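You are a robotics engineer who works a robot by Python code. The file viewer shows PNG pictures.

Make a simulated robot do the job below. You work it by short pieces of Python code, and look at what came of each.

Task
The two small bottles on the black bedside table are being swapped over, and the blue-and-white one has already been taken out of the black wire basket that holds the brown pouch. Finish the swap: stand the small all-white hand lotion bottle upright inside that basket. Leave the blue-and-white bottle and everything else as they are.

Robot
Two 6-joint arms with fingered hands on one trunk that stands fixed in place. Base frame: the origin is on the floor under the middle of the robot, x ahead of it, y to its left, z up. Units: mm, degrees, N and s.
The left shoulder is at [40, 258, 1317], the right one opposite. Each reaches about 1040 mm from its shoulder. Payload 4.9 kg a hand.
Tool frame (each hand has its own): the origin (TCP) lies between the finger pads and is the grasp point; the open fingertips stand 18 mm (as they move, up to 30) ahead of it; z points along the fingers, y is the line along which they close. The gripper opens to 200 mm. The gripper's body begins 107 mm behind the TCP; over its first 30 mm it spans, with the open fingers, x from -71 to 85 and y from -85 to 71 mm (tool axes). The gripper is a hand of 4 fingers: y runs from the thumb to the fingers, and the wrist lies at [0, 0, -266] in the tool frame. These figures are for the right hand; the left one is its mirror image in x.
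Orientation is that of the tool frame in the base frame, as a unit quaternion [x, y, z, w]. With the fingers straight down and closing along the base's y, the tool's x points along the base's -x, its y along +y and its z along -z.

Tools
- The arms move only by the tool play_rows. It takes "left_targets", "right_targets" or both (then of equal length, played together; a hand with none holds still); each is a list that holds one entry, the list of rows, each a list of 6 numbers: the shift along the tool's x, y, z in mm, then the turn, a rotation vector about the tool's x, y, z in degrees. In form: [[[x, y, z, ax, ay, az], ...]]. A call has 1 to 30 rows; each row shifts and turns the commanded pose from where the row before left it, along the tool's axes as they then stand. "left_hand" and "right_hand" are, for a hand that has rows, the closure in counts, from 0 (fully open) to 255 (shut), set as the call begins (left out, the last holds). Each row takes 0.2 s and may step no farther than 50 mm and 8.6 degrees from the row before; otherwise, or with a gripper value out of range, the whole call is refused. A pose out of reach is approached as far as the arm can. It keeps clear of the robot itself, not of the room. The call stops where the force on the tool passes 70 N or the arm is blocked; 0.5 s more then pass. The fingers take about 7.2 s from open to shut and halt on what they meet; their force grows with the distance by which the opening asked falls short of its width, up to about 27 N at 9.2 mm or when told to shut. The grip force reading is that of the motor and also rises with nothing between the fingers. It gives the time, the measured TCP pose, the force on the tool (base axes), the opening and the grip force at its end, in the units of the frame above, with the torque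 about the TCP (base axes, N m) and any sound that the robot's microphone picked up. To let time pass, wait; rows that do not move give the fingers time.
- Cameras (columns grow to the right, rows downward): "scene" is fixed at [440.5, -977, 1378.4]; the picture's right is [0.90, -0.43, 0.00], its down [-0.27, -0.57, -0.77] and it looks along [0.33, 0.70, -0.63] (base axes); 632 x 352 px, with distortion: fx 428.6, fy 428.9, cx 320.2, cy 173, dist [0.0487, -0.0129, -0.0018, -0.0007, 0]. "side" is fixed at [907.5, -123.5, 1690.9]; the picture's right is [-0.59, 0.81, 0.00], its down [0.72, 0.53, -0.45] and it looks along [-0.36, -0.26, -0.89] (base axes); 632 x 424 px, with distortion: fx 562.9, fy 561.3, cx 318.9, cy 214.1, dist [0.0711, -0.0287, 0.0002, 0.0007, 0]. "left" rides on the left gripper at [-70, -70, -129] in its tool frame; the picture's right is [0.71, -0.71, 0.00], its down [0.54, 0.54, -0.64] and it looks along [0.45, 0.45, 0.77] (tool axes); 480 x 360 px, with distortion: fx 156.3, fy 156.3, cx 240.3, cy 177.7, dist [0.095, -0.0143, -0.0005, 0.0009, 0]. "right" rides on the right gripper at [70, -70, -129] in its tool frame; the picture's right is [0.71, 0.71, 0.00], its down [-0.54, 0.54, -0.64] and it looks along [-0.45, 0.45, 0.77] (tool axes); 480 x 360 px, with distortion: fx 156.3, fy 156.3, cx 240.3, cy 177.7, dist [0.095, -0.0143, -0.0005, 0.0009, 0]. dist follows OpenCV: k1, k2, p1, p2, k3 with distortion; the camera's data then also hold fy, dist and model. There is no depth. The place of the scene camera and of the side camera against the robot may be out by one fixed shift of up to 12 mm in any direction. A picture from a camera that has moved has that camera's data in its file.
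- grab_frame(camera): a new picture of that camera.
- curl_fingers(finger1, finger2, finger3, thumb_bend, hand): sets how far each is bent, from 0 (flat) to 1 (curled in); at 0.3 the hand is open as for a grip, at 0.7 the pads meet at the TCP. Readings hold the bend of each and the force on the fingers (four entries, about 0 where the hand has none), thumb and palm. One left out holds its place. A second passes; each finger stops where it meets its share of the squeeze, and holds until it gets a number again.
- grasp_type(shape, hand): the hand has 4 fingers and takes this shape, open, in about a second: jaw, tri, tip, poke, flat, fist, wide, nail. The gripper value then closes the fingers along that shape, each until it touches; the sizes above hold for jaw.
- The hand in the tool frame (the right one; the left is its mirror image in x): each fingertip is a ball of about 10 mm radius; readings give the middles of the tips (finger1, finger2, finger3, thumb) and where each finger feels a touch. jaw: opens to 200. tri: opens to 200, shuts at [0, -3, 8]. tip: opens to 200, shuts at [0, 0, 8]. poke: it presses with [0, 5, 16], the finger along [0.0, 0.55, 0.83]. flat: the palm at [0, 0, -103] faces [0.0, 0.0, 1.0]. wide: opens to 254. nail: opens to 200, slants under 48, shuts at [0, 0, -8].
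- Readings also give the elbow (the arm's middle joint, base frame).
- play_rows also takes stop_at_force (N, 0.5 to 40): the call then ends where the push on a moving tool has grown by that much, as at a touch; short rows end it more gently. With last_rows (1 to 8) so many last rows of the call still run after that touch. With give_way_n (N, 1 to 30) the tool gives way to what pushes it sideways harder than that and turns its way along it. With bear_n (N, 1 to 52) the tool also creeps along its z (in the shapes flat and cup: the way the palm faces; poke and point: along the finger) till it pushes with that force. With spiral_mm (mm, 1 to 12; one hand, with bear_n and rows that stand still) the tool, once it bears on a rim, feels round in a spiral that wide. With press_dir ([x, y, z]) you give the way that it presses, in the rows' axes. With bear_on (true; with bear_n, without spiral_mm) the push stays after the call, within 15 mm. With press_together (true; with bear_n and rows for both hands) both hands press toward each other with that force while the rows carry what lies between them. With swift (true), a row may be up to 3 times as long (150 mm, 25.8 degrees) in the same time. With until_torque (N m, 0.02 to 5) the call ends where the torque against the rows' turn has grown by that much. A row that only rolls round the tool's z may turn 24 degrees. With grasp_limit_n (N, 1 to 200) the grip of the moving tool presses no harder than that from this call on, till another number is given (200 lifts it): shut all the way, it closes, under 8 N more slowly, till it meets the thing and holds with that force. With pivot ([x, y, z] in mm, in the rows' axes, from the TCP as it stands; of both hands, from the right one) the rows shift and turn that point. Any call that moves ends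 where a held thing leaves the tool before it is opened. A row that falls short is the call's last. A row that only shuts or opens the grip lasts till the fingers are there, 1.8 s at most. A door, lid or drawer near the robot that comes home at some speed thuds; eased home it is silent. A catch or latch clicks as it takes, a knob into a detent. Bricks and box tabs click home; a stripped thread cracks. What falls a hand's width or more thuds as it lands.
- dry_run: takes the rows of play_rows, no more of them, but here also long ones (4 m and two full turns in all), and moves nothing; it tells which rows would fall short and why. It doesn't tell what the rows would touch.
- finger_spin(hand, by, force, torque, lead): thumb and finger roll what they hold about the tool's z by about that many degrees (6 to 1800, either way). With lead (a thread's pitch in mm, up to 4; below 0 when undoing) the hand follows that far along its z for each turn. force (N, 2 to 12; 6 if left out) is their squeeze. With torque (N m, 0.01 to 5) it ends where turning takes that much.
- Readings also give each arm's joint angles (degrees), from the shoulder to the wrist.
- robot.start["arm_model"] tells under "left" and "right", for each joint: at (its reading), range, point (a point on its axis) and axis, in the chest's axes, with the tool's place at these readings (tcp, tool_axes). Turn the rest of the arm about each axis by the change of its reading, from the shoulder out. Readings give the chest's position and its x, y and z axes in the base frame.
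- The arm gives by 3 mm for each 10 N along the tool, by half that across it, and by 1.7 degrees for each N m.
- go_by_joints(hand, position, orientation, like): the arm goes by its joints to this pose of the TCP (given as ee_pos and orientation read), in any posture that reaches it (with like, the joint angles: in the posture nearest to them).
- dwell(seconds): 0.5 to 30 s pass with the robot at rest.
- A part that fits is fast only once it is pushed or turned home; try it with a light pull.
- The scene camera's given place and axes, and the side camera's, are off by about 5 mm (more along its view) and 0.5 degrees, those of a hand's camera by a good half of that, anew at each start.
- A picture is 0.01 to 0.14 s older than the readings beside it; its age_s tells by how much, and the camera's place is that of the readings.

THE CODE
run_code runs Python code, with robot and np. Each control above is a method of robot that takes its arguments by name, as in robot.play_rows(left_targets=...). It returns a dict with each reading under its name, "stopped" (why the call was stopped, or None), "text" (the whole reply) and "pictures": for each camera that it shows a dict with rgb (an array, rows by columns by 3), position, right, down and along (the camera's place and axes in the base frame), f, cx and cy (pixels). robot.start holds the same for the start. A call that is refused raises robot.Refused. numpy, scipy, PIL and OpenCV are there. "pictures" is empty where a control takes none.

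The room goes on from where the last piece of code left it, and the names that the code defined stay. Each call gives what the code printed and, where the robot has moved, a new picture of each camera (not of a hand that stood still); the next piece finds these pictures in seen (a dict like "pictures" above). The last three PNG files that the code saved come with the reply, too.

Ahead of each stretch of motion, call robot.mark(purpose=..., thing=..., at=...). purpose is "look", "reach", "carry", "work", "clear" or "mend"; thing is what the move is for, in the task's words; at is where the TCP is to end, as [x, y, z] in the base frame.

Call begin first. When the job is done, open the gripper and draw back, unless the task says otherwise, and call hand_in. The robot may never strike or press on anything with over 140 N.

Request:
begin()

```text
The code runs in /workdir/runs/start0.
time: 0.0
left_ee_pos: [736.2, -24.8, 910.8]
left_orientation: [0.239, 0.971, 0.001, 0.0]
left_ft_force: [0.1, -0.1, 0.7]
left_wrist_torque: [0.0, -0.01, 0.01]
left_finger_gap: 199.9
left_grasp_force: 0.0
left_shape: jaw
left_bend: [0.3, 0.3, 0.3, 0.3]
left_finger forces: [0.0, 0.1, 0.0, 0.1, 0.0, 0.0]
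left_fingertips: [[-110.3, 0.0, 8.0], [0.4, 110.3, 7.6], [110.5, -0.1, 8.3], [0.6, -110.3, 8.4]]
left_joint angles: [63.8, -22.4, 0.0, 26.7, 27.1, -112.5, 119.2]
left_elbow: [364.2, 113.9, 1194.1]
right_ee_pos: [473.9, -539.4, 1019.8]
right_orientation: [0.239, 0.971, 0.0, 0.0]
right_ft_force: [-0.2, 0.2, -0.1]
right_wrist_torque: [0.01, -0.02, 0.01]
right_finger_gap: 199.9
right_grasp_force: 0.0
right_shape: jaw
right_bend: [0.3, 0.3, 0.3, 0.3]
right_finger forces: [0.0, 0.0, 0.0, 0.1, 0.0, 0.0]
right_fingertips: [[108.9, -0.7, 7.9], [0.3, 108.2, 7.9], [-109.3, -0.9, 7.8], [-0.5, -109.8, 8.4]]
right_joint angles: [-16.9, 108.7, 0.0, 105.7, 126.7, -81.3, -23.2]
right_elbow: [106.6, -612.6, 1422.2]
chest position: [-0.0, -0.3, 1316.2]
chest axes: [[1.0, 0.0, 0.0], [0.0, 1.0, 0.0], [0.0, 0.0, 1.0]]
at 0 s; pictures: scene, right, left, side
```

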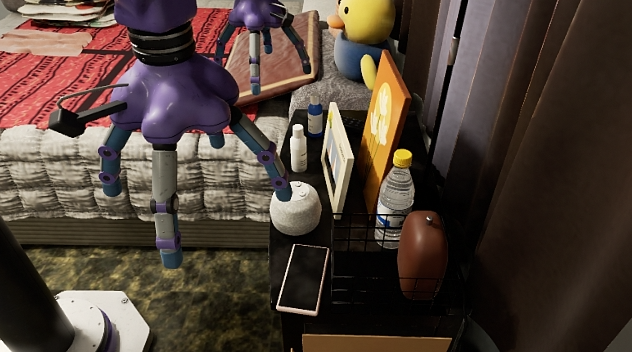

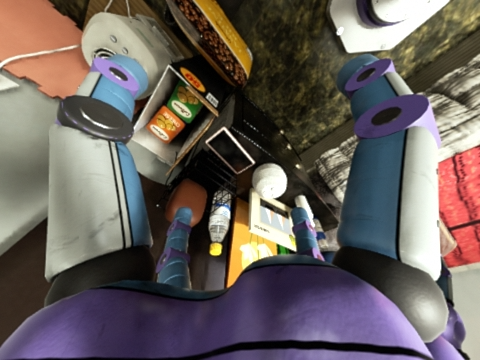

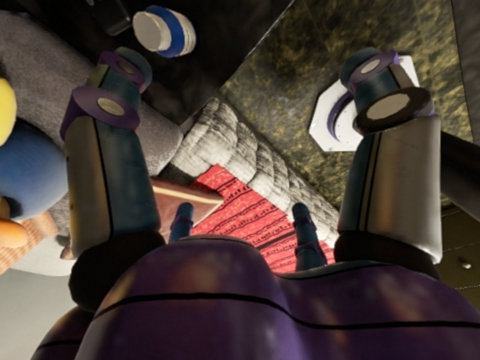

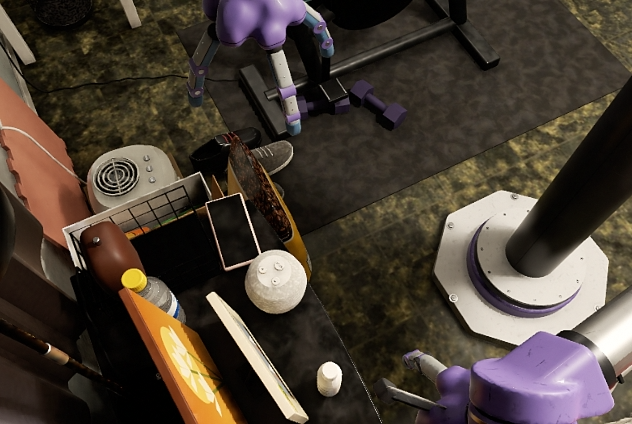

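```python
from PIL import Image
import cv2
print(robot.start.keys())
P=robot.start['pictures']
for k,v in P.items():
    print(k,{a:(b if a!='rgb' else b.shape) for a,b in v.items()})
def crop(p,box,s,name,gam=1.0):
    im=p['rgb'][box[1]:box[3],box[0]:box[2]].astype(float)/255
    im=(im**gam*255).astype(np.uint8)
    im=cv2.resize(im,None,fx=s,fy=s,interpolation=cv2.INTER_CUBIC)
    Image.fromarray(im).save(name)
crop(P['scene'],(250,70,480,352),4,'a.png',0.55)
crop(P['side'],(40,160,380,424),4,'b.png',0.55)
crop(P['right'],(130,80,350,300),5,'c.png',0.55)
print(robot.start['arm_model'])
```

```text
dict_keys(['stopped', 'text', 'time', 'left_ee_pos', 'left_orientation', 'left_ft_force', 'left_wrist_torque', 'left_finger_gap', 'left_grasp_force', 'left_shape', 'left_bend', 'left_finger forces', 'left_fingertips', 'left_joint angles', 'left_elbow', 'right_ee_pos', 'right_orientation', 'right_ft_force', 'right_wrist_torque', 'right_finger_gap', 'right_grasp_force', 'right_shape', 'right_bend', 'right_finger forces', 'right_fingertips', 'right_joint angles', 'right_elbow', 'chest position', 'chest axes', 'pictures', 'arm_model'])
scene {'position': array([ 440.5, -977. , 1378.4]), 'right': array([ 0.9027, -0.4302,  0.    ]), 'down': array([-0.2722, -0.571 , -0.7745]), 'along': array([ 0.3332,  0.6992, -0.6326]), 'f': 428.6, 'cx': 320.2, 'cy': 173.0, 'fy': 428.9, 'dist': array([ 0.0487, -0.0129, -0.0018, -0.0007,  0.    ]), 'model': 'radial', 'age_s': 0.044, 'rgb': (352, 632, 3)}
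right {'position': array([ 380.4, -568.9, 1148.8]), 'right': array([-0.2993,  0.9541, -0.0015]), 'down': array([0.7306, 0.2302, 0.6428]), 'along': array([ 0.6137,  0.1913, -0.766 ]), 'f': 156.3, 'cx': 240.3, 'cy': 177.7, 'fy': 156.3, 'dist': array([ 0.095 , -0.0143, -0.0005,  0.0009,  0.    ]), 'model': 'radial', 'age_s': 0.042, 'rgb': (360, 480, 3)}
left {'position': array([ 766.3, -121.2, 1039.6]), 'right': array([-0.9537, -0.3008,  0.    ]), 'down': array([-0.2304,  0.7308,  0.6424]), 'along': array([-0.1933,  0.6127, -0.7663]), 'f': 156.3, 'cx': 240.3, 'cy': 177.7, 'fy': 156.3, 'dist': array([ 0.095 , -0.0143, -0.0005,  0.0009,  0.    ]), 'model': 'radial', 'age_s': 0.036, 'rgb': (360, 480, 3)}
side {'position': array([ 907.5, -123.5, 1690.9]), 'right': array([-0.5883,  0.8086,  0.    ]), 'down': array([ 0.722 ,  0.5253, -0.4503]), 'along': array([-0.3641, -0.2649, -0.8929]), 'f': 562.9, 'cx': 318.9, 'cy': 214.1, 'fy': 561.3, 'dist': array([ 0.0711, -0.0287,  0.0002,  0.0007,  0.    ]), 'model': 'radial', 'age_s': 0.038, 'rgb': (424, 632, 3)}
{'left': {'at': [63.76, -22.44, 0.0, 26.66, 27.11, -112.53, 119.18], 'range': [[-66.0, 170.0], [-23.0, 147.0], [0.0, 0.0], [2.0, 144.0], [-164.0, 164.0], [-164.0, 164.0], [-172.0, 172.0]], 'point': [[40.0, 181.7, 0.0], [40.0, 258.1, 0.0], [132.8, 215.4, -45.7], [363.9, 115.7, -123.1], [482.7, 66.6, -150.6], [736.8, -25.7, -140.5], [736.8, -25.7, -195.5]], 'axis': [[0.0, -1.0, 0.0], [0.4421, 0.0, 0.897], [0.0, 0.0, 0.0], [-0.3424, -0.9243, 0.1688], [-0.9393, 0.3412, -0.0373], [-0.7246, -0.4742, 0.5], [-0.0002, 0.0, 1.0]], 'slides': [False, False, False, False, False, False, False], 'tcp': [736.8, -25.7, -406.2], 'tool_axes': [[-0.8861, 0.4636, -0.0001], [0.4636, 0.8861, 0.0001], [0.0002, 0.0, -1.0]]}, 'right': {'at': [-16.91, 108.75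, 0.0, 105.68, 126.68, -81.28, -23.21], 'range': [[-66.0, 170.0], [-23.0, 147.0], [0.0, 0.0], [2.0, 144.0], [-164.0, 164.0], [-164.0, 164.0], [-172.0, 172.0]], 'point': [[40.0, -181.7, 0.0], [40.0, -258.1, 0.0], [50.5, -364.1, 34.4], [106.2, -611.5, 105.2], [231.7, -608.8, 66.1], [474.1, -539.5, -32.2], [474.1, -539.5, -87.2]], 'axis': [[0.0, -1.0, 0.0], [-0.9567, 0.0, 0.2909], [0.0, 0.0, 0.0], [0.2755, 0.3214, 0.906], [0.8959, 0.256, -0.3632], [0.5477, -0.6714, -0.4993], [0.0009, -0.0006, -1.0]], 'slides': [False, False, False, False, False, False, False], 'tcp': [474.3, -539.7, -297.9], 'tool_axes': [[-0.8862, 0.4632, -0.0011], [0.4632, 0.8862, -0.0001], [0.0009, -0.0006, -1.0]]}}
at 0 s; pictures: a.png, b.png, c.png
```

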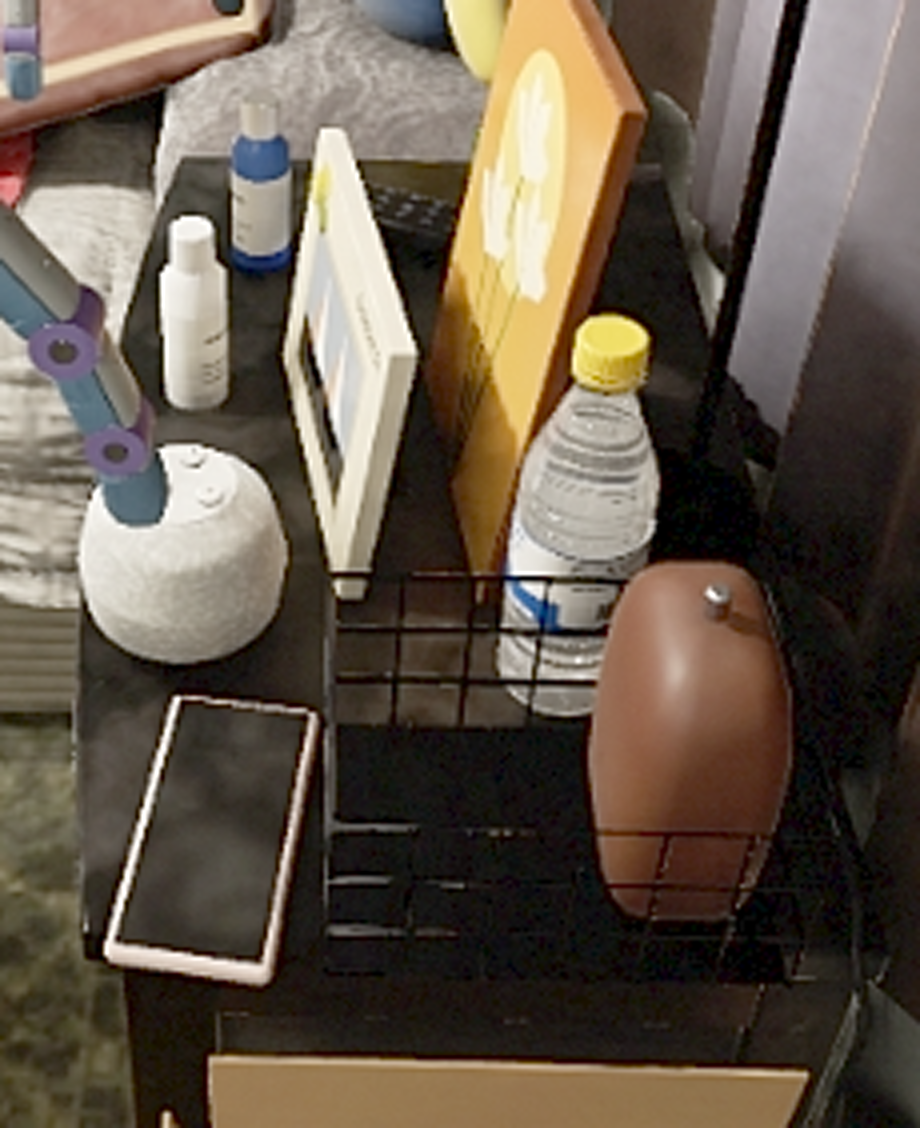

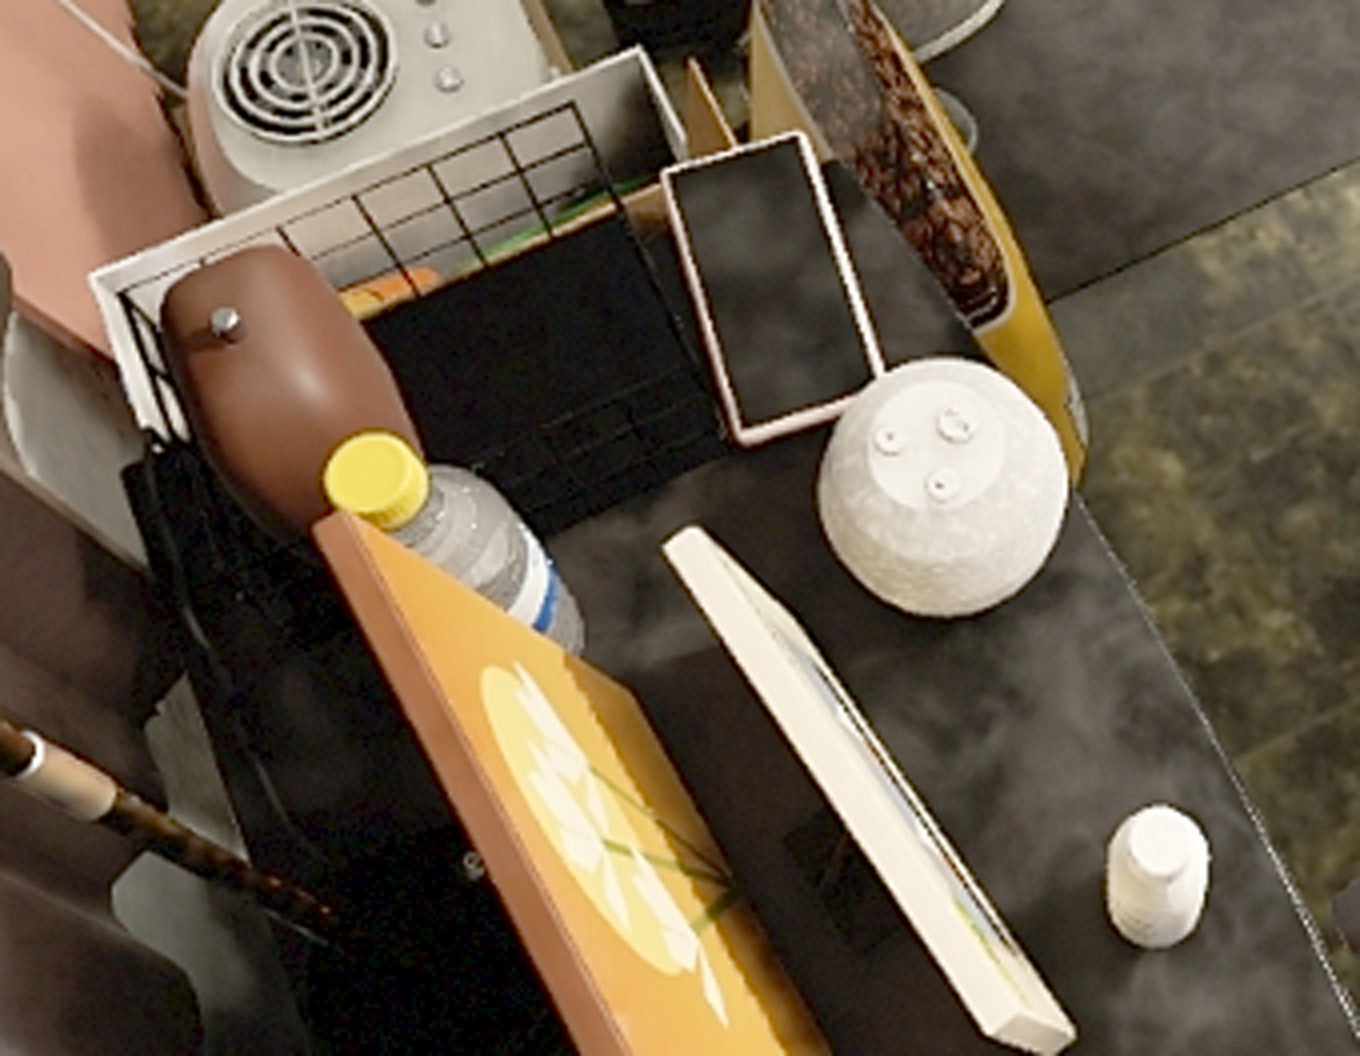

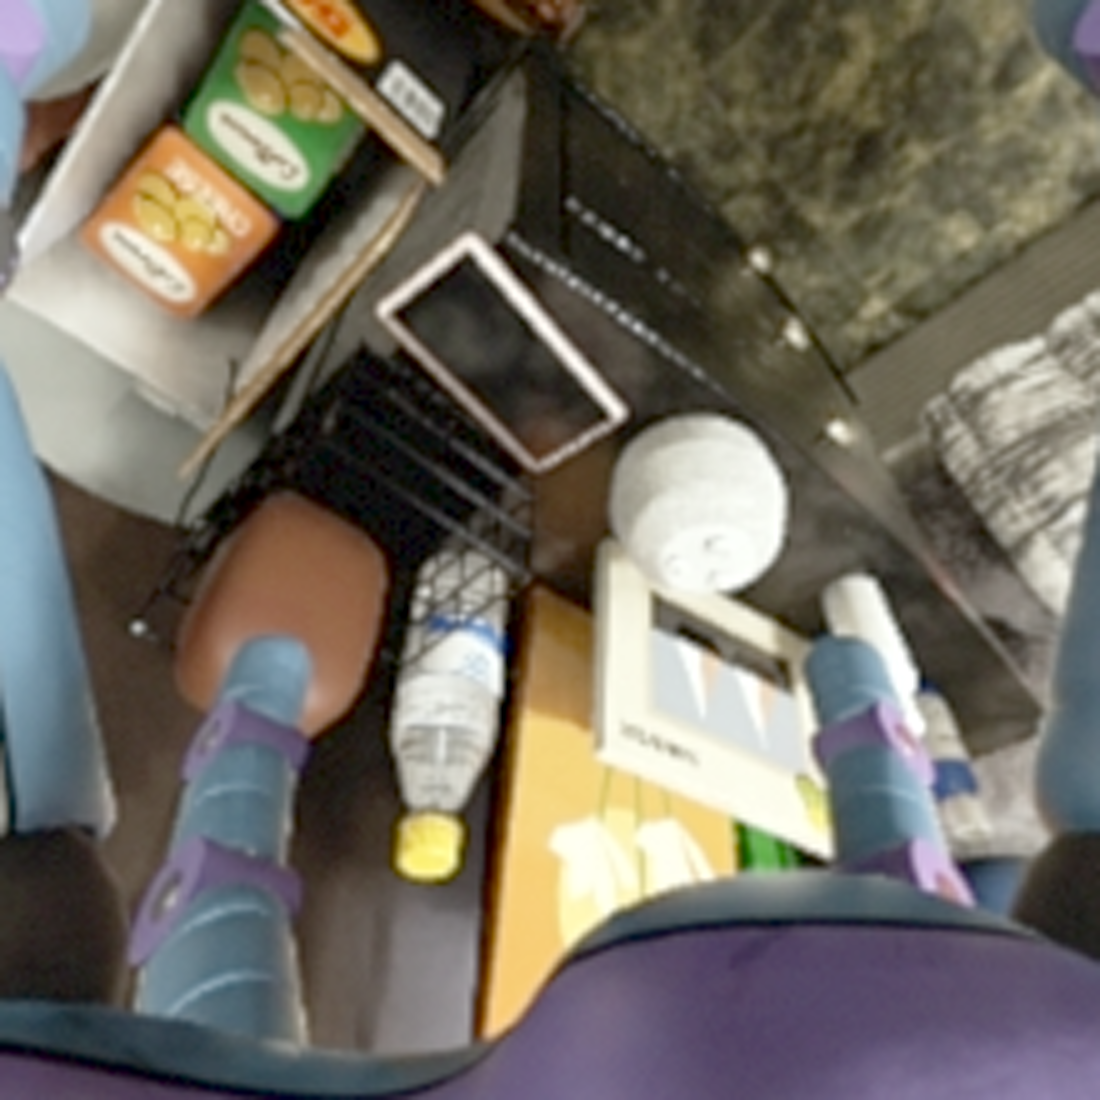

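```python
def ray(p,uv):
    K=np.array([[p['f'],0,p['cx']],[0,p['fy'],p['cy']],[0,0,1]])
    n=cv2.undistortPointsIter(np.array([[uv]],float),K,np.array(p['dist']),None,None,(3,100,1e-9))[0,0]
    d=n[0]*p['right']+n[1]*p['down']+p['along']
    return np.array(p['position'],float),d/np.linalg.norm(d)
def proj(p,X):
    X=np.atleast_2d(X).astype(float)
    R=np.array([p['right'],p['down'],p['along']])
    c=(X-p['position'])@R.T
    K=np.array([[p['f'],0,p['cx']],[0,p['fy'],p['cy']],[0,0,1]])
    return cv2.projectPoints(c,np.zeros(3),np.zeros(3),K,np.array(p['dist']))[0][:,0]
def tri(*rs):
    A=np.zeros((3,3));b=np.zeros(3)
    for o,d in rs:
        M=np.eye(3)-np.outer(d,d);A+=M;b+=M@o
    X=np.linalg.solve(A,b)
    return X.round(1),[round(float(np.linalg.norm(np.cross(X-o,d))),1) for o,d in rs]
def onz(r,z):
    o,d=r;return (o+d*(z-o[2])/d[2]).round(1)
sc=lambda x,y:ray(P['scene'],(250+(x+.5)/4-.5,70+(y+.5)/4-.5))
sd=lambda x,y:ray(P['side'],(40+(x+.5)/4-.5,160+(y+.5)/4-.5))
rt=lambda x,y:ray(P['right'],(130+(x+.5)/5-.5,80+(y+.5)/5-.5))
print('white cap',tri(sc(192,228),sd(1160,838)))
print('yellow cap',tri(sc(611,334),sd(372,472)), tri(sc(611,334),sd(372,472),rt(428,860)))
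print('pouch knob',tri(sc(716,596),sd(226,321)))
for n,a,b,c in [('ph1',(108,950),(803,133),(472,235)),('ph2',(270,965),(665,174),(380,312)),('ph3',(318,712),(742,438),(540,470)),('ph4',(177,698),(885,385),(628,412))]:
    print(n,tri(sc(*a),sd(*b)),tri(sc(*a),sd(*b),rt(*c)))
print('basket near-left top',tri(sc(330,828),sd(574,101)))
print('basket near-right top',tri(sc(830,838),sd(120,295)))
print('frame top near',tri(sc(403,355),sd(680,535)))
print('frame top far',tri(sc(332,130),sd(1005,1025)))
print('orange top near',tri(sc(632,112),sd(330,520)))
print('lamp feet',tri(sc(211,494),sd(888,438)),tri(sc(195,456),sd(940,484)))
crop(P['scene'],(280,90,340,180),12,'a.png',0.9)
crop(P['side'],(305,350,355,405),16,'b.png',1.3)
crop(P['left'],(60,0,260,150),6,'c.png',0.6)
```

```text
white cap (array([ 754.6, -209.6,  838.6]), [5.1, 5.1])
yellow cap (array([ 831.6, -499.2,  933.6]), [4.7, 4.7]) (array([ 831.7, -500.3,  935.4]), [5.7, 4.0, 2.5])
pouch knob (array([ 814. , -612.6,  884.2]), [5.7, 5.7])
ph1 (array([ 562.1, -558.8,  727.1]), [5.3, 5.3]) (array([ 560.7, -559.7,  725.2]), [5.1, 5.9, 2.7])
ph2 (array([ 620.7, -596.7,  729.9]), [4.3, 4.3]) (array([ 619.5, -598.7,  728.7]), [4.9, 4.5, 3.4])
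ph3 (array([ 702.5, -478.7,  728.6]), [4.5, 4.5]) (array([ 702.5, -478.6,  728.6]), [4.4, 4.6, 0.3])
ph4 (array([ 643.4, -442. ,  729.9]), [5.3, 5.3]) (array([ 642.4, -440.2,  728.2]), [3.7, 7.1, 3.6])
basket near-left top (array([ 643.3, -606.8,  822.8]), [5.0, 5.0])
basket near-right top (array([ 822.8, -694. ,  820.6]), [7.7, 7.7])
frame top near (array([ 777.5, -415.1,  881.7]), [4.8, 4.8])
frame top far (array([ 842.9, -211.4,  881.7]), [5.5, 5.5])
orange top near (array([ 858.3, -457.6, 1014.8]), [4.8, 4.8])
lamp feet (array([ 683.8, -397.8,  814.2]), [5.6, 5.6]) (array([ 687.5, -368. ,  814.4]), [5.1, 5.1])
at 0 s; pictures: a.png, b.png, c.png
```

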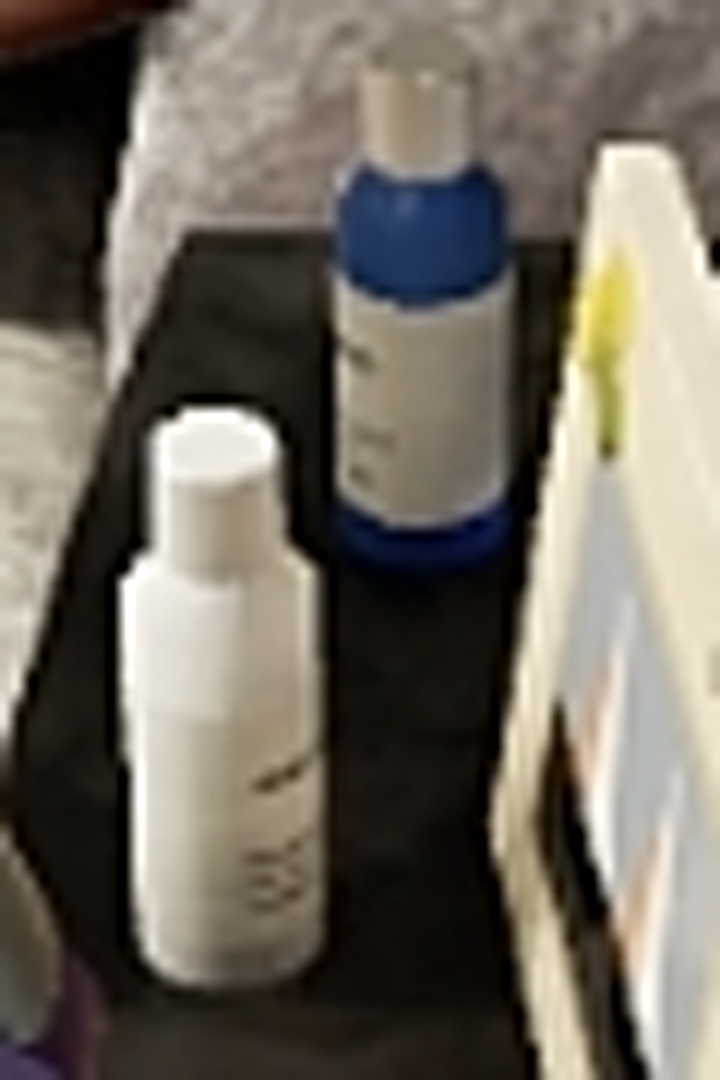

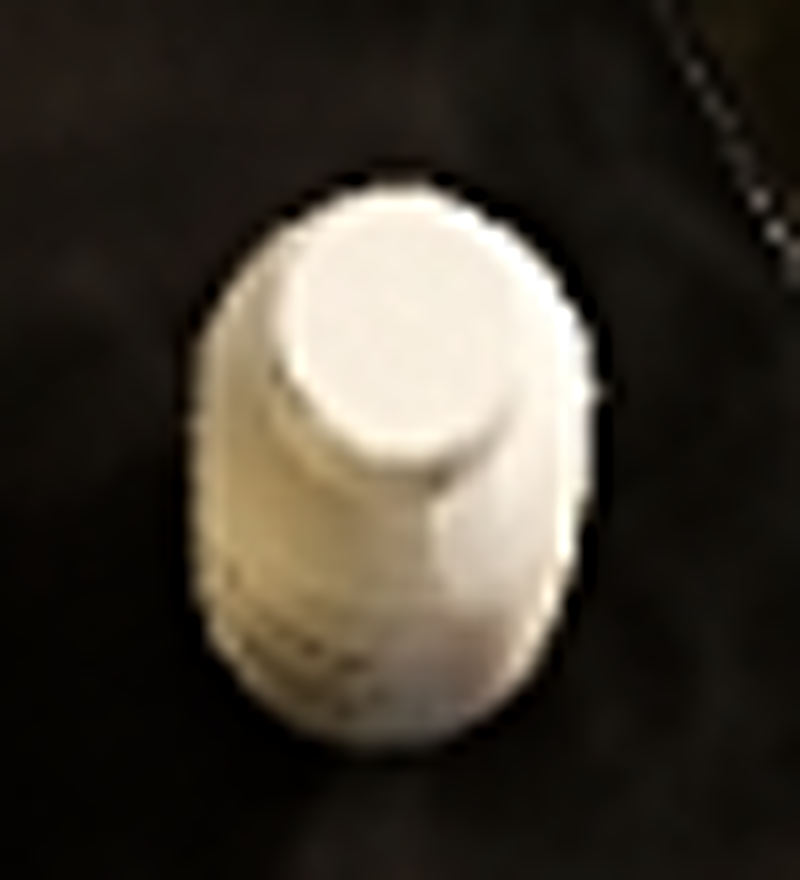

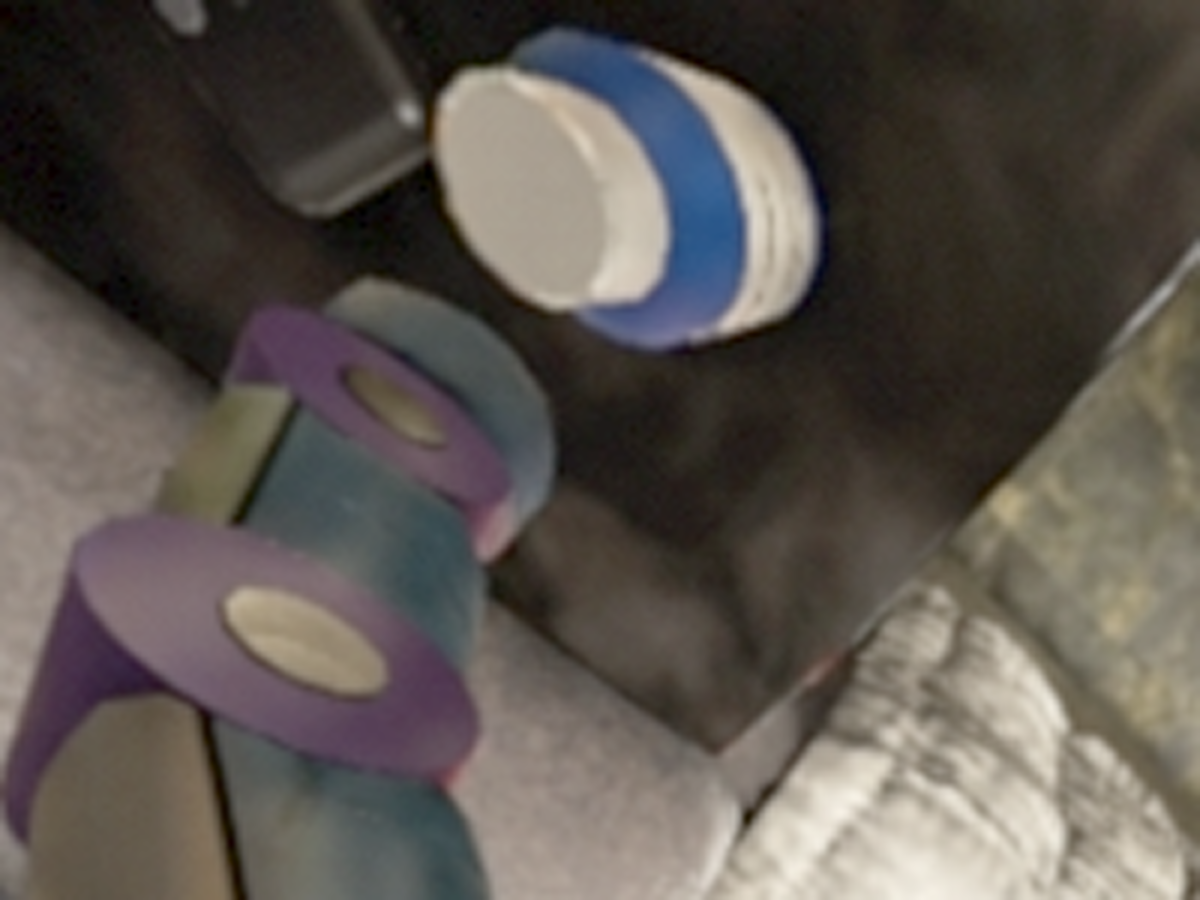

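```python
from scipy.spatial.transform import Rotation as Rot
S=robot.start
def tips(r,h):
    R=Rot.from_quat(r[h+'_orientation']).as_matrix()
    return np.array(r[h+'_ee_pos'])+np.array(r[h+'_fingertips'])@R.T
def crop(p,box,s,name,gam=1.0,pts=None,rad=None,lines=None):
    im=p['rgb'][box[1]:box[3],box[0]:box[2]].astype(float)/255
    im=(im**gam*255).astype(np.uint8)
    im=cv2.resize(im,None,fx=s,fy=s,interpolation=cv2.INTER_CUBIC)
    T=lambda uv:(int(round((uv[0]-box[0]+.5)*s-.5)),int(round((uv[1]-box[1]+.5)*s-.5)))
    if pts is not None:
        for X,uv in zip(pts,proj(p,pts)):
            cv2.circle(im,T(uv),2,(255,0,0),-1)
            if rad:
                cv2.circle(im,T(uv),int(rad*p['f']/((X-p['position'])@p['along'])*s),(0,255,0),1)
    if lines is not None:
        for L in lines:
            cv2.polylines(im,[np.array([T(u) for u in proj(p,L)],np.int32)],False,(255,0,0),1)
    Image.fromarray(im).save(name)
T=np.vstack([tips(S,'right'),tips(S,'left')]);print(T)
# average several frames to reduce grain
for c in ['scene','side','right','left']:
    fr=[robot.grab_frame(camera=c)['pictures'][c]['rgb'].astype(float) for i in range(4)]
    P[c]=dict(P[c]);P[c]['rgb']=np.mean(fr,0)
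crop(P['scene'],(80,20,320,290),5,'a.png',0.7,T,10)
crop(P['side'],(170,20,360,150),7,'b.png',0.6,T,10)
crop(P['side'],(360,170,632,424),4,'c.png',0.7,np.vstack([T,[[0,0,0],[0,0,20]]]),10)
```

```text
[[ 377.11651763 -489.47347859 1011.9       ]
 [ 523.85591392 -443.42220744 1011.9       ]
 [ 570.29513482 -590.92938952 1012.        ]
 [ 423.37858779 -636.88782954 1011.4       ]
 [ 833.90246529  -75.98077909  902.74729065]
 [ 787.04564709   73.09884236  903.41441693]
 [ 638.28176013   26.41669072  902.55264335]
 [ 684.47624742 -122.20361403  902.18609309]]
at 0 s; pictures: a.png, b.png, c.png
```

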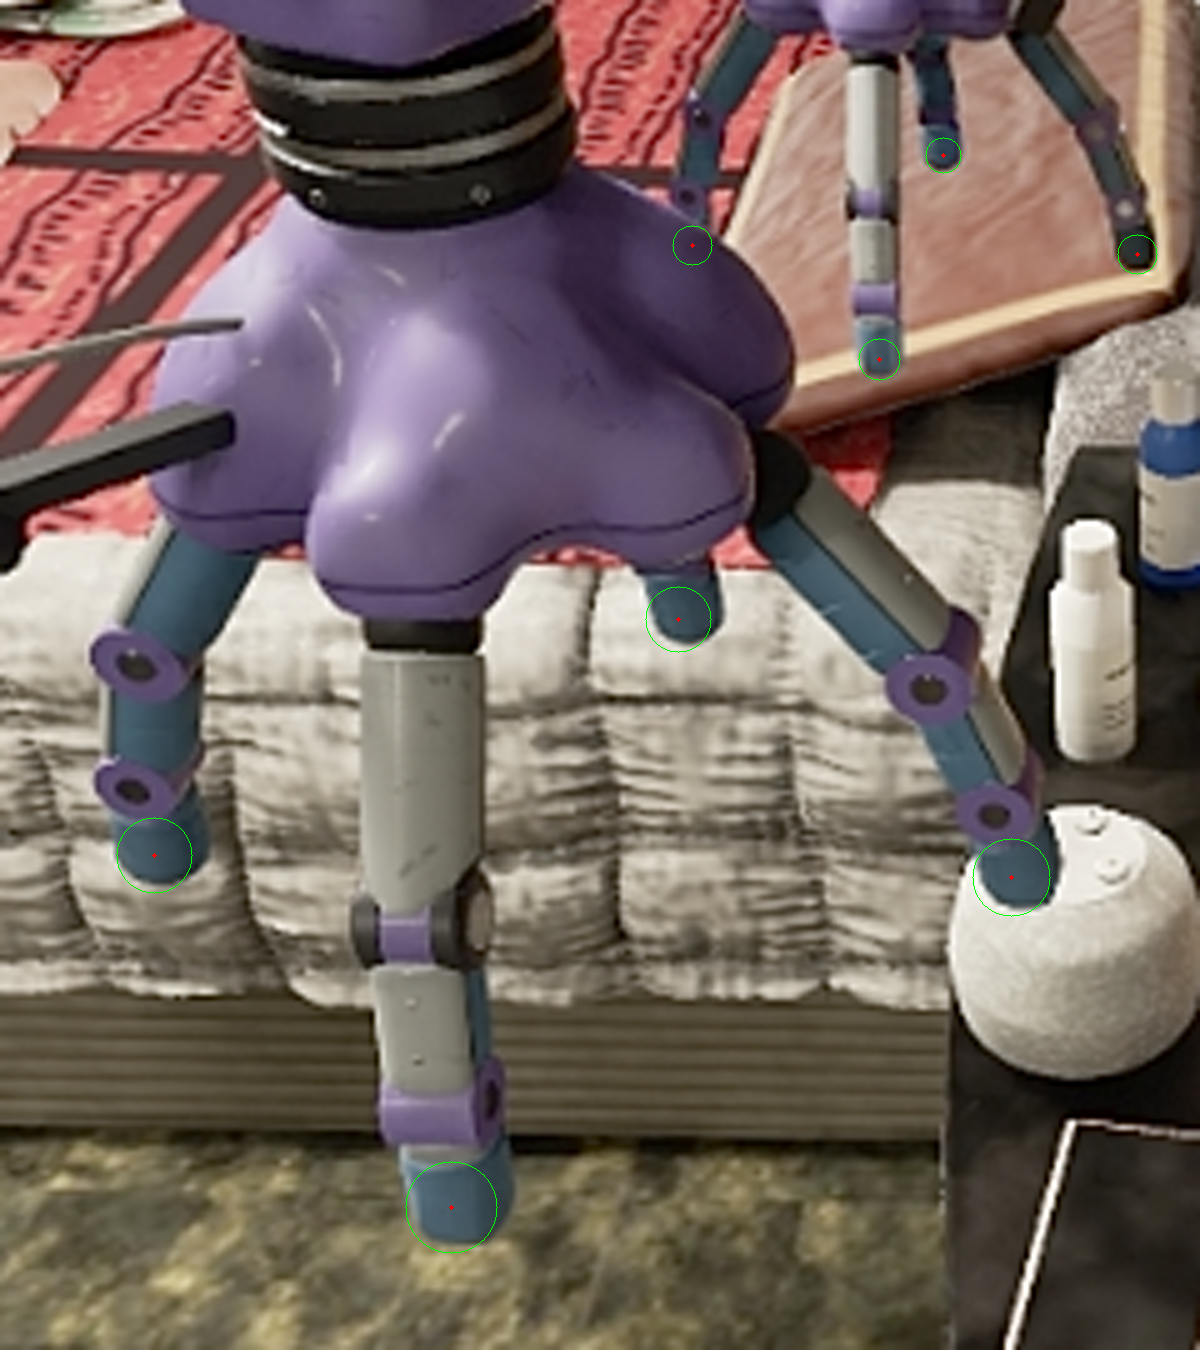

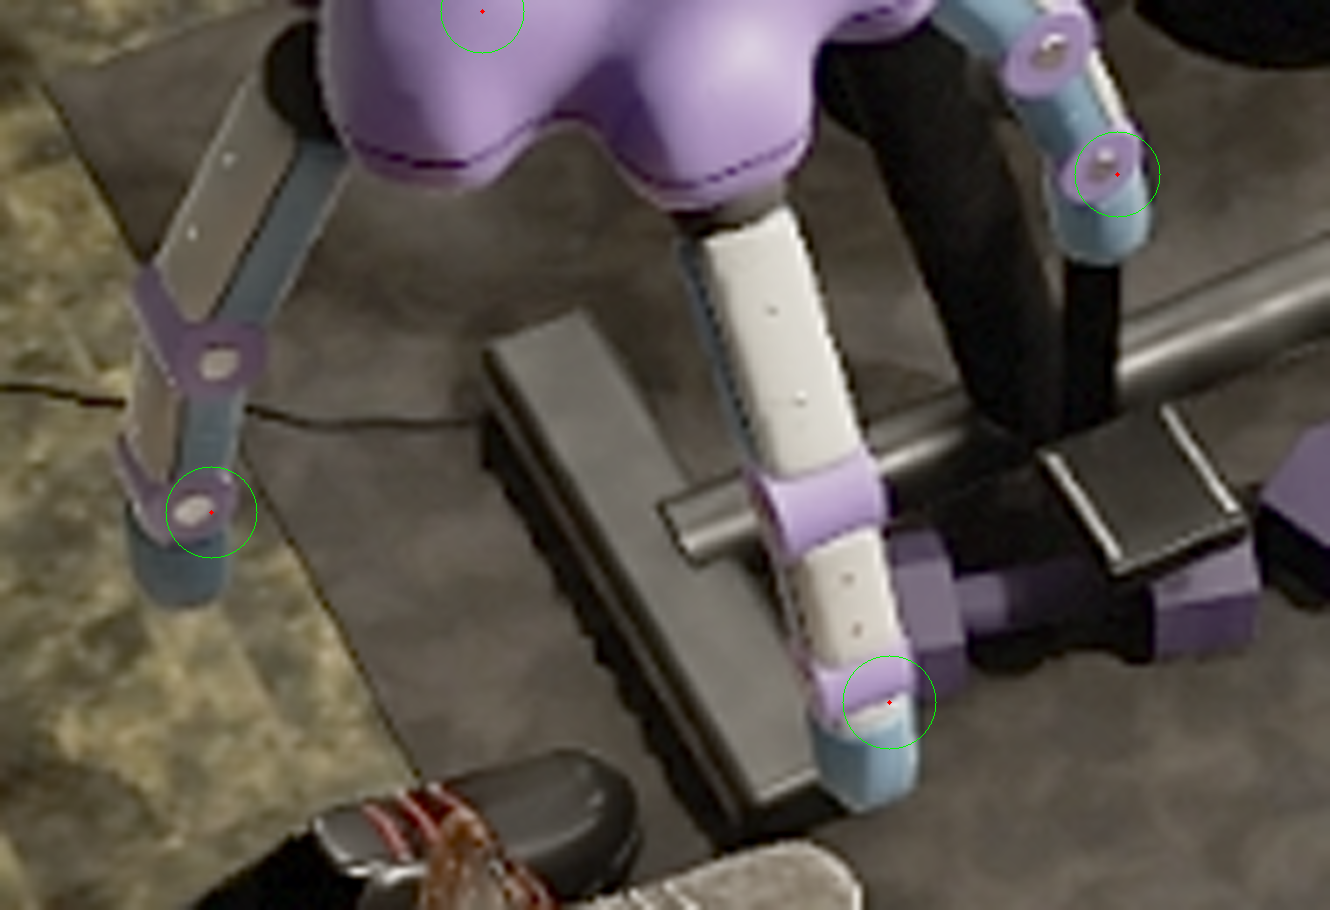

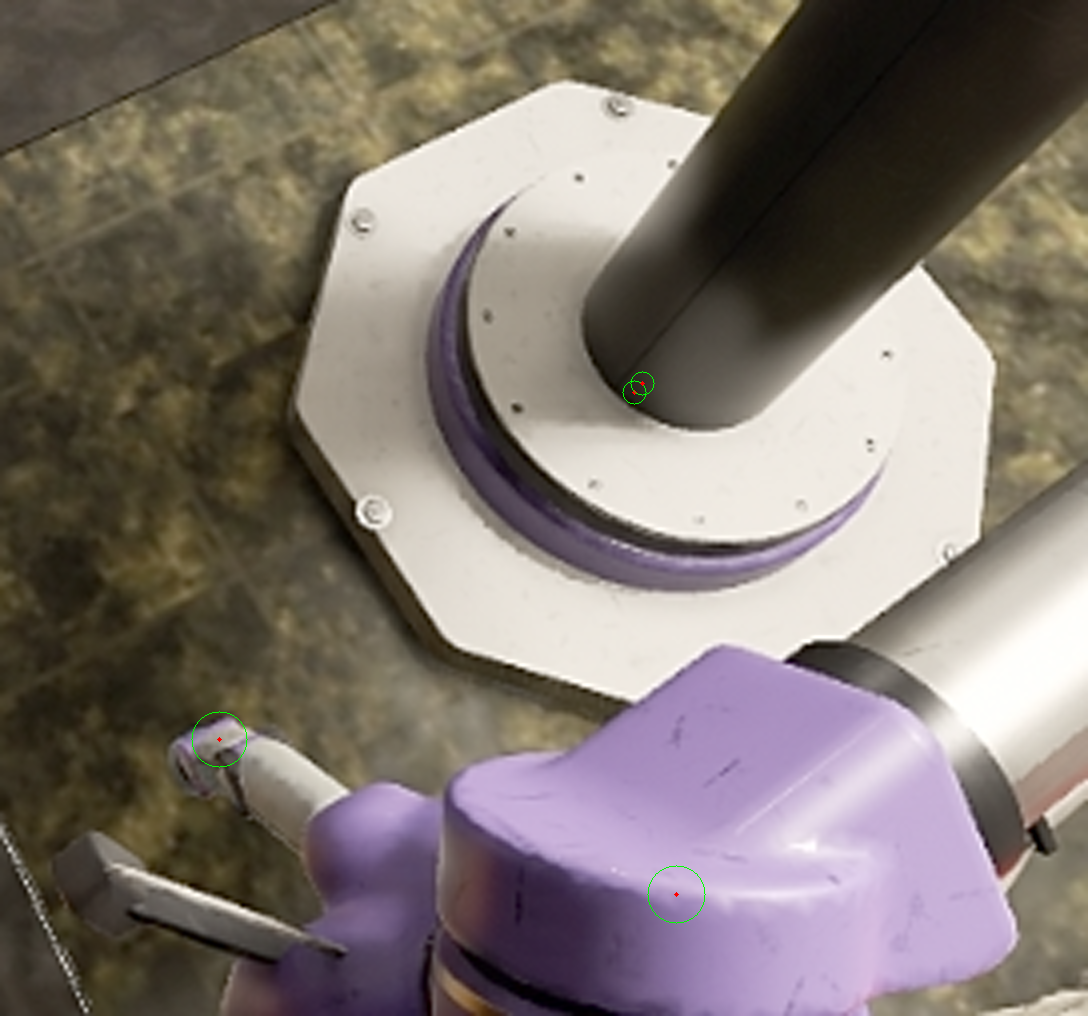

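```python
from scipy.optimize import least_squares
def px(box,s): return lambda x,y:(box[0]+(x+.5)/s-.5,box[1]+(y+.5)/s-.5)
a1=px((250,70),4);b1=px((40,160),4);c1=px((130,80),5)
a2=px((80,20),5);b2=px((170,20),7);b3=px((360,170),4);l1=px((60,0),6);a3=px((280,90),12);b4=px((305,350),16)
known=[('scene',T[0],a2(161,848)),('scene',T[1],a2(685,612)),('scene',T[2],a2(1019,870)),('scene',T[3],a2(459,1199)),
('scene',T[4],a2(1137,252)),('scene',T[5],a2(943,153)),('scene',T[7],a2(879,356)),
('side',T[0],b2(1101,225)),('side',T[1],b2(868,764)),('side',T[2],b2(182,564)),('side',T[7],b3(197,768))]
ties=[{'scene':a3(215,448),'side':b4(400,325)},
{'scene':a1(611,334),'side':b1(372,472)},
{'scene':a1(716,596),'side':b1(226,321)},
{'scene':a1(108,950),'side':b1(803,133),'right':c1(472,235)},
{'scene':a1(270,965),'side':b1(665,174),'right':c1(380,312)},
{'scene':a1(318,712),'side':b1(742,438),'right':c1(540,470)},
{'scene':a1(177,698),'side':b1(885,385),'right':c1(628,412)},
{'scene':a1(330,828),'side':b1(574,101)},
{'scene':a1(403,355),'side':b1(680,535),'right':c1(603,757)},
{'scene':a1(332,130),'side':b1(1005,1025)},
{'scene':a1(632,112),'side':b1(330,520)},
{'scene':a1(211,494),'side':b1(888,438)},{'scene':a1(195,456),'side':b1(940,484)},
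{'scene':a3(420,50),'left':l1(522,190)},{'scene':a3(188,232),'left':l1(720,752)}]
cams=['scene','side','right','left']
def adj(p,v):
    q=dict(p);R=Rot.from_rotvec(np.radians(v[3:6])).as_matrix()
    q['position']=p['position']+v[:3]
    for k in['right','down','along']:q[k]=R@p[k]
    return q
X0=np.array([tri(*[ray(P[c],u) for c,u in t.items()])[0] for t in ties])
def res(v):
    C={c:adj(P[c],v[6*i:6*i+6]) for i,c in enumerate(cams)};sh=v[24:27];X=v[27:].reshape(-1,3)
    r=[sh/6]
    for i,c in enumerate(cams):
        w=v[6*i:6*i+6]
        r+= [(w[:3]-sh)/5,w[3:]/.5] if i<2 else [w[:3]/2.5,w[3:]/.3]
    for c,x,u in known:r.append((proj(C[c],x)[0]-u)/.8)
    for t,x in zip(ties,X):
        for c,u in t.items():r.append((proj(C[c],x)[0]-u)/.7)
    return np.concatenate(r)
s=least_squares(res,np.r_[np.zeros(27),X0.ravel()],loss='soft_l1')
np.set_printoptions(suppress=True,precision=2)
print(s.x[:24].reshape(4,6),s.x[24:27]);print(s.x[27:].reshape(-1,3));print(s.fun[27:])
V={c:s.x[6*i:6*i+6] for i,c in enumerate(cams)}
C={c:adj(P[c],V[c]) for c in cams}
crop(C['scene'],(320,195,470,330),8,'a.png',0.4)
crop(C['side'],(55,175,240,310),7,'b.png',0.4)
```

```text
[[-3.3  -2.81  2.28 -0.1  -0.07 -0.08]
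 [-9.22 -0.61  4.85  0.05  0.2   0.14]
 [ 1.29 -0.34 -4.04 -0.11  0.07 -0.05]
 [-0.7   0.24 -0.03  0.02  0.05  0.03]] [-4.36 -1.25  2.63]
[[ 747.54 -212.01  840.31]
 [ 824.15 -503.    936.6 ]
 [ 806.69 -616.49  887.72]
 [ 554.93 -562.13  731.45]
 [ 613.38 -600.54  734.36]
 [ 695.17 -482.06  732.78]
 [ 635.98 -444.92  733.51]
 [ 636.09 -610.25  827.11]
 [ 770.29 -418.29  885.84]
 [ 835.71 -214.34  884.02]
 [ 850.97 -461.68 1017.36]
 [ 676.61 -401.1   817.74]
 [ 680.21 -371.26  817.85]
 [ 843.49  -99.23  846.35]
 [ 842.15   31.92  731.98]]
[ 0.64  0.24 -0.47  0.65 -1.2   0.25  0.42 -0.56 -0.12 -0.05 -0.17  0.1
  0.24  0.14 -1.37  0.16 -1.04 -1.66  0.81 -0.3   0.8   1.09 -0.15 -0.01
 -0.08  0.04  0.19 -0.01  0.14 -0.04  1.54 -0.09  1.15 -0.18 -0.09  0.16
  0.   -0.04  0.08  0.31 -0.59  0.31 -0.8   0.01  0.73  0.55 -0.58 -0.23
 -0.62  0.21 -0.03 -0.44 -0.37 -0.04  0.21  0.18 -1.4   0.25  0.18  0.01
  0.18 -0.08 -0.11 -0.79 -0.24  0.02 -0.14 -1.96 -0.04 -0.   -0.02  0.01
  0.56 -0.04  0.36 -0.08  0.17  0.01  0.13 -0.06 -0.31 -0.03 -0.22  0.11
 -0.01  0.01 -0.   -0.    0.26 -0.03  0.13  0.07]
at 0 s; pictures: a.png, b.png
```

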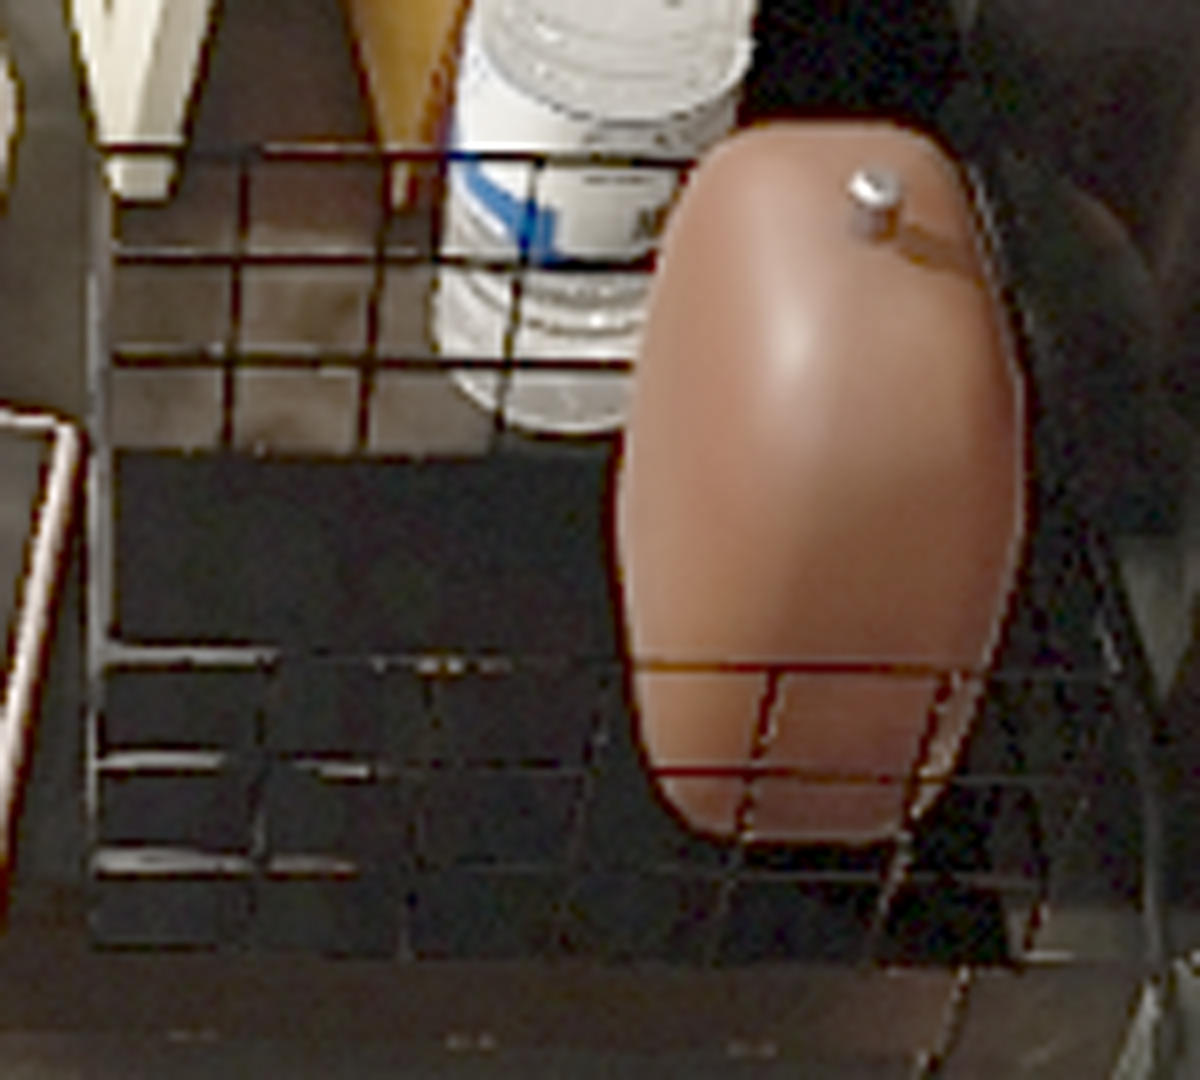

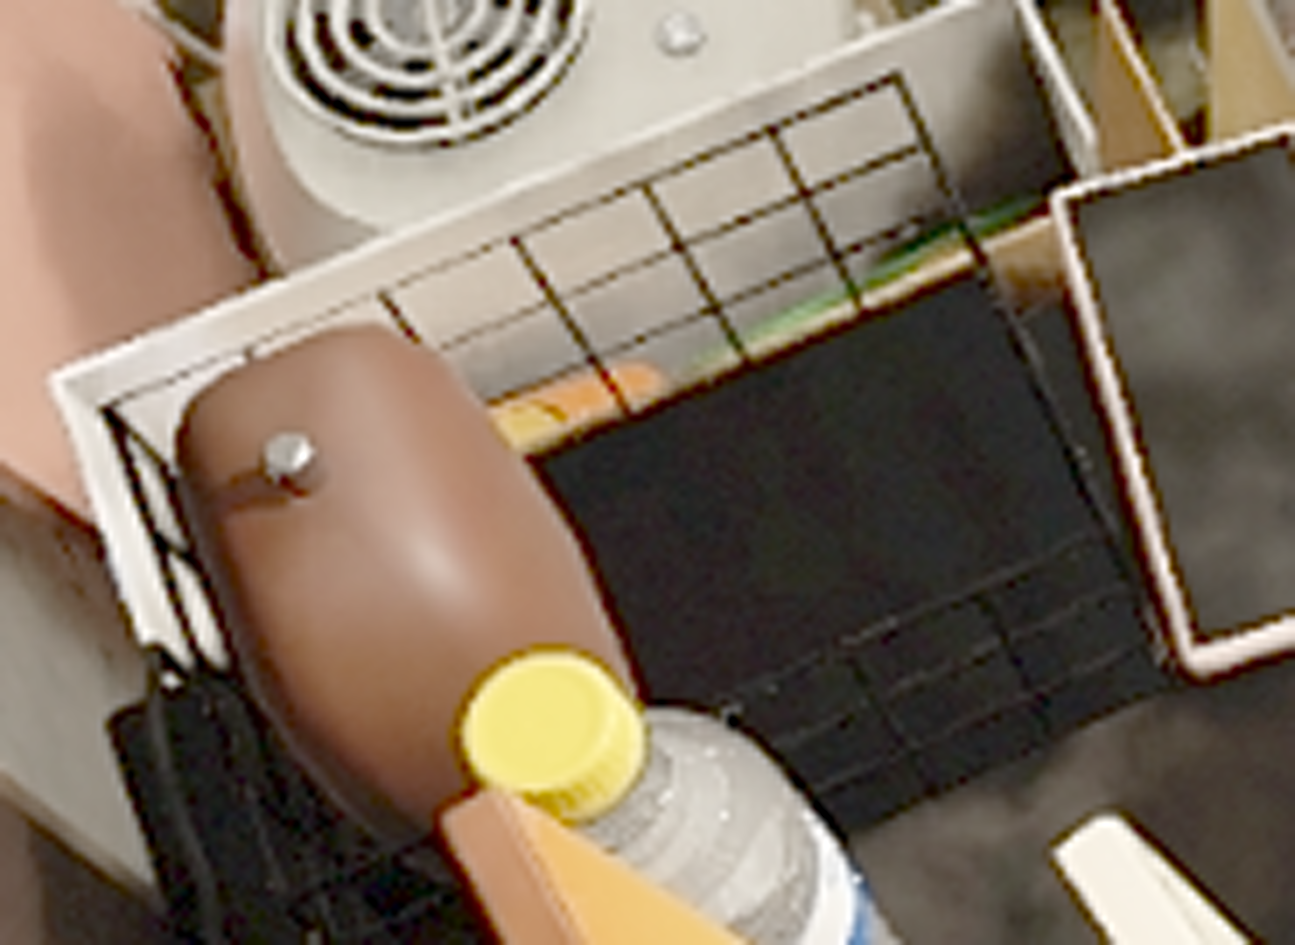

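```python
a5=px((320,195),8);b5=px((55,175),7)
A=lambda x,y:ray(C['scene'],a5(x,y));B=lambda x,y:ray(C['side'],b5(x,y))
for n,a,b in [('NL top',(98,655),(897,76)),('NR top',(1122,678),(105,410)),('FL top',(105,148),(1118,530)),('F1 top',(246,152),(984,594)),('F2 top',(392,156),(848,648)),('NL bot',(92,947),(980,262)),('N2 bot',(405,955),(750,362)),('FL bot',(103,450),(1172,682)),('F1 bot',(224,452),(1060,738))]:
    print(n,tri(A(*a),B(*b)))
print('pouch edge',[onz(A(615,490),z) for z in(780,800,820)],[onz(B(590,570),z) for z in(780,800,820)])
# bottle
def circ(c,r,z):
    t=np.linspace(0,2*np.pi,40);return np.c_[c[0]+r*np.cos(t),c[1]+r*np.sin(t),np.full(40,z)]
bc=[747.5,-212]
L=[circ(bc,12,840),circ(bc,12,817),circ(bc,19.5,806),circ(bc,19.5,725)]
crop(C['scene'],(280,110,330,180),14,'a.png',1,lines=L)
crop(C['side'],(305,350,355,405),16,'b.png',1.3,lines=L)
print('frame base',onz(ray(C['scene'],a1(338,597)),725),onz(ray(C['scene'],a1(285,355)),725))
print('orange', onz(ray(C['scene'],(386,50)),1017), onz(ray(C['scene'],(408,98)),1017))
```

```text
NL top (array([ 636.6, -609.8,  826.8]), [1.0, 1.0])
NR top (array([ 816.5, -699.1,  824.9]), [1.5, 1.5])
FL top (array([ 700.1, -483.6,  826.8]), [0.8, 0.8])
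F1 top (array([ 730. , -498.2,  825.7]), [0.2, 0.2])
F2 top (array([ 759.1, -514.3,  826.5]), [0.2, 0.2])
NL bot (array([ 637.1, -608.9,  724.7]), [0.3, 0.3])
N2 bot (array([ 696.9, -638.9,  724. ]), [0.1, 0.1])
FL bot (array([ 700.9, -486. ,  724.1]), [0.6, 0.6])
F1 bot (array([ 728.8, -499.2,  723.2]), [0.3, 0.3])
pouch edge [array([ 777.1, -587.6,  780. ]), array([ 765.7, -600.6,  800. ]), array([ 754.4, -613.7,  820. ])] [array([ 773.9, -601.1,  780. ]), array([ 776.7, -590.7,  800. ]), array([ 779.4, -580.3,  820. ])]
frame base [ 744.  -409.9  725. ] [ 810.5 -206.   725. ]
orange [ 922.1 -279.4 1017. ] [ 850.5 -462.3 1017. ]
at 0 s; pictures: a.png, b.png
```

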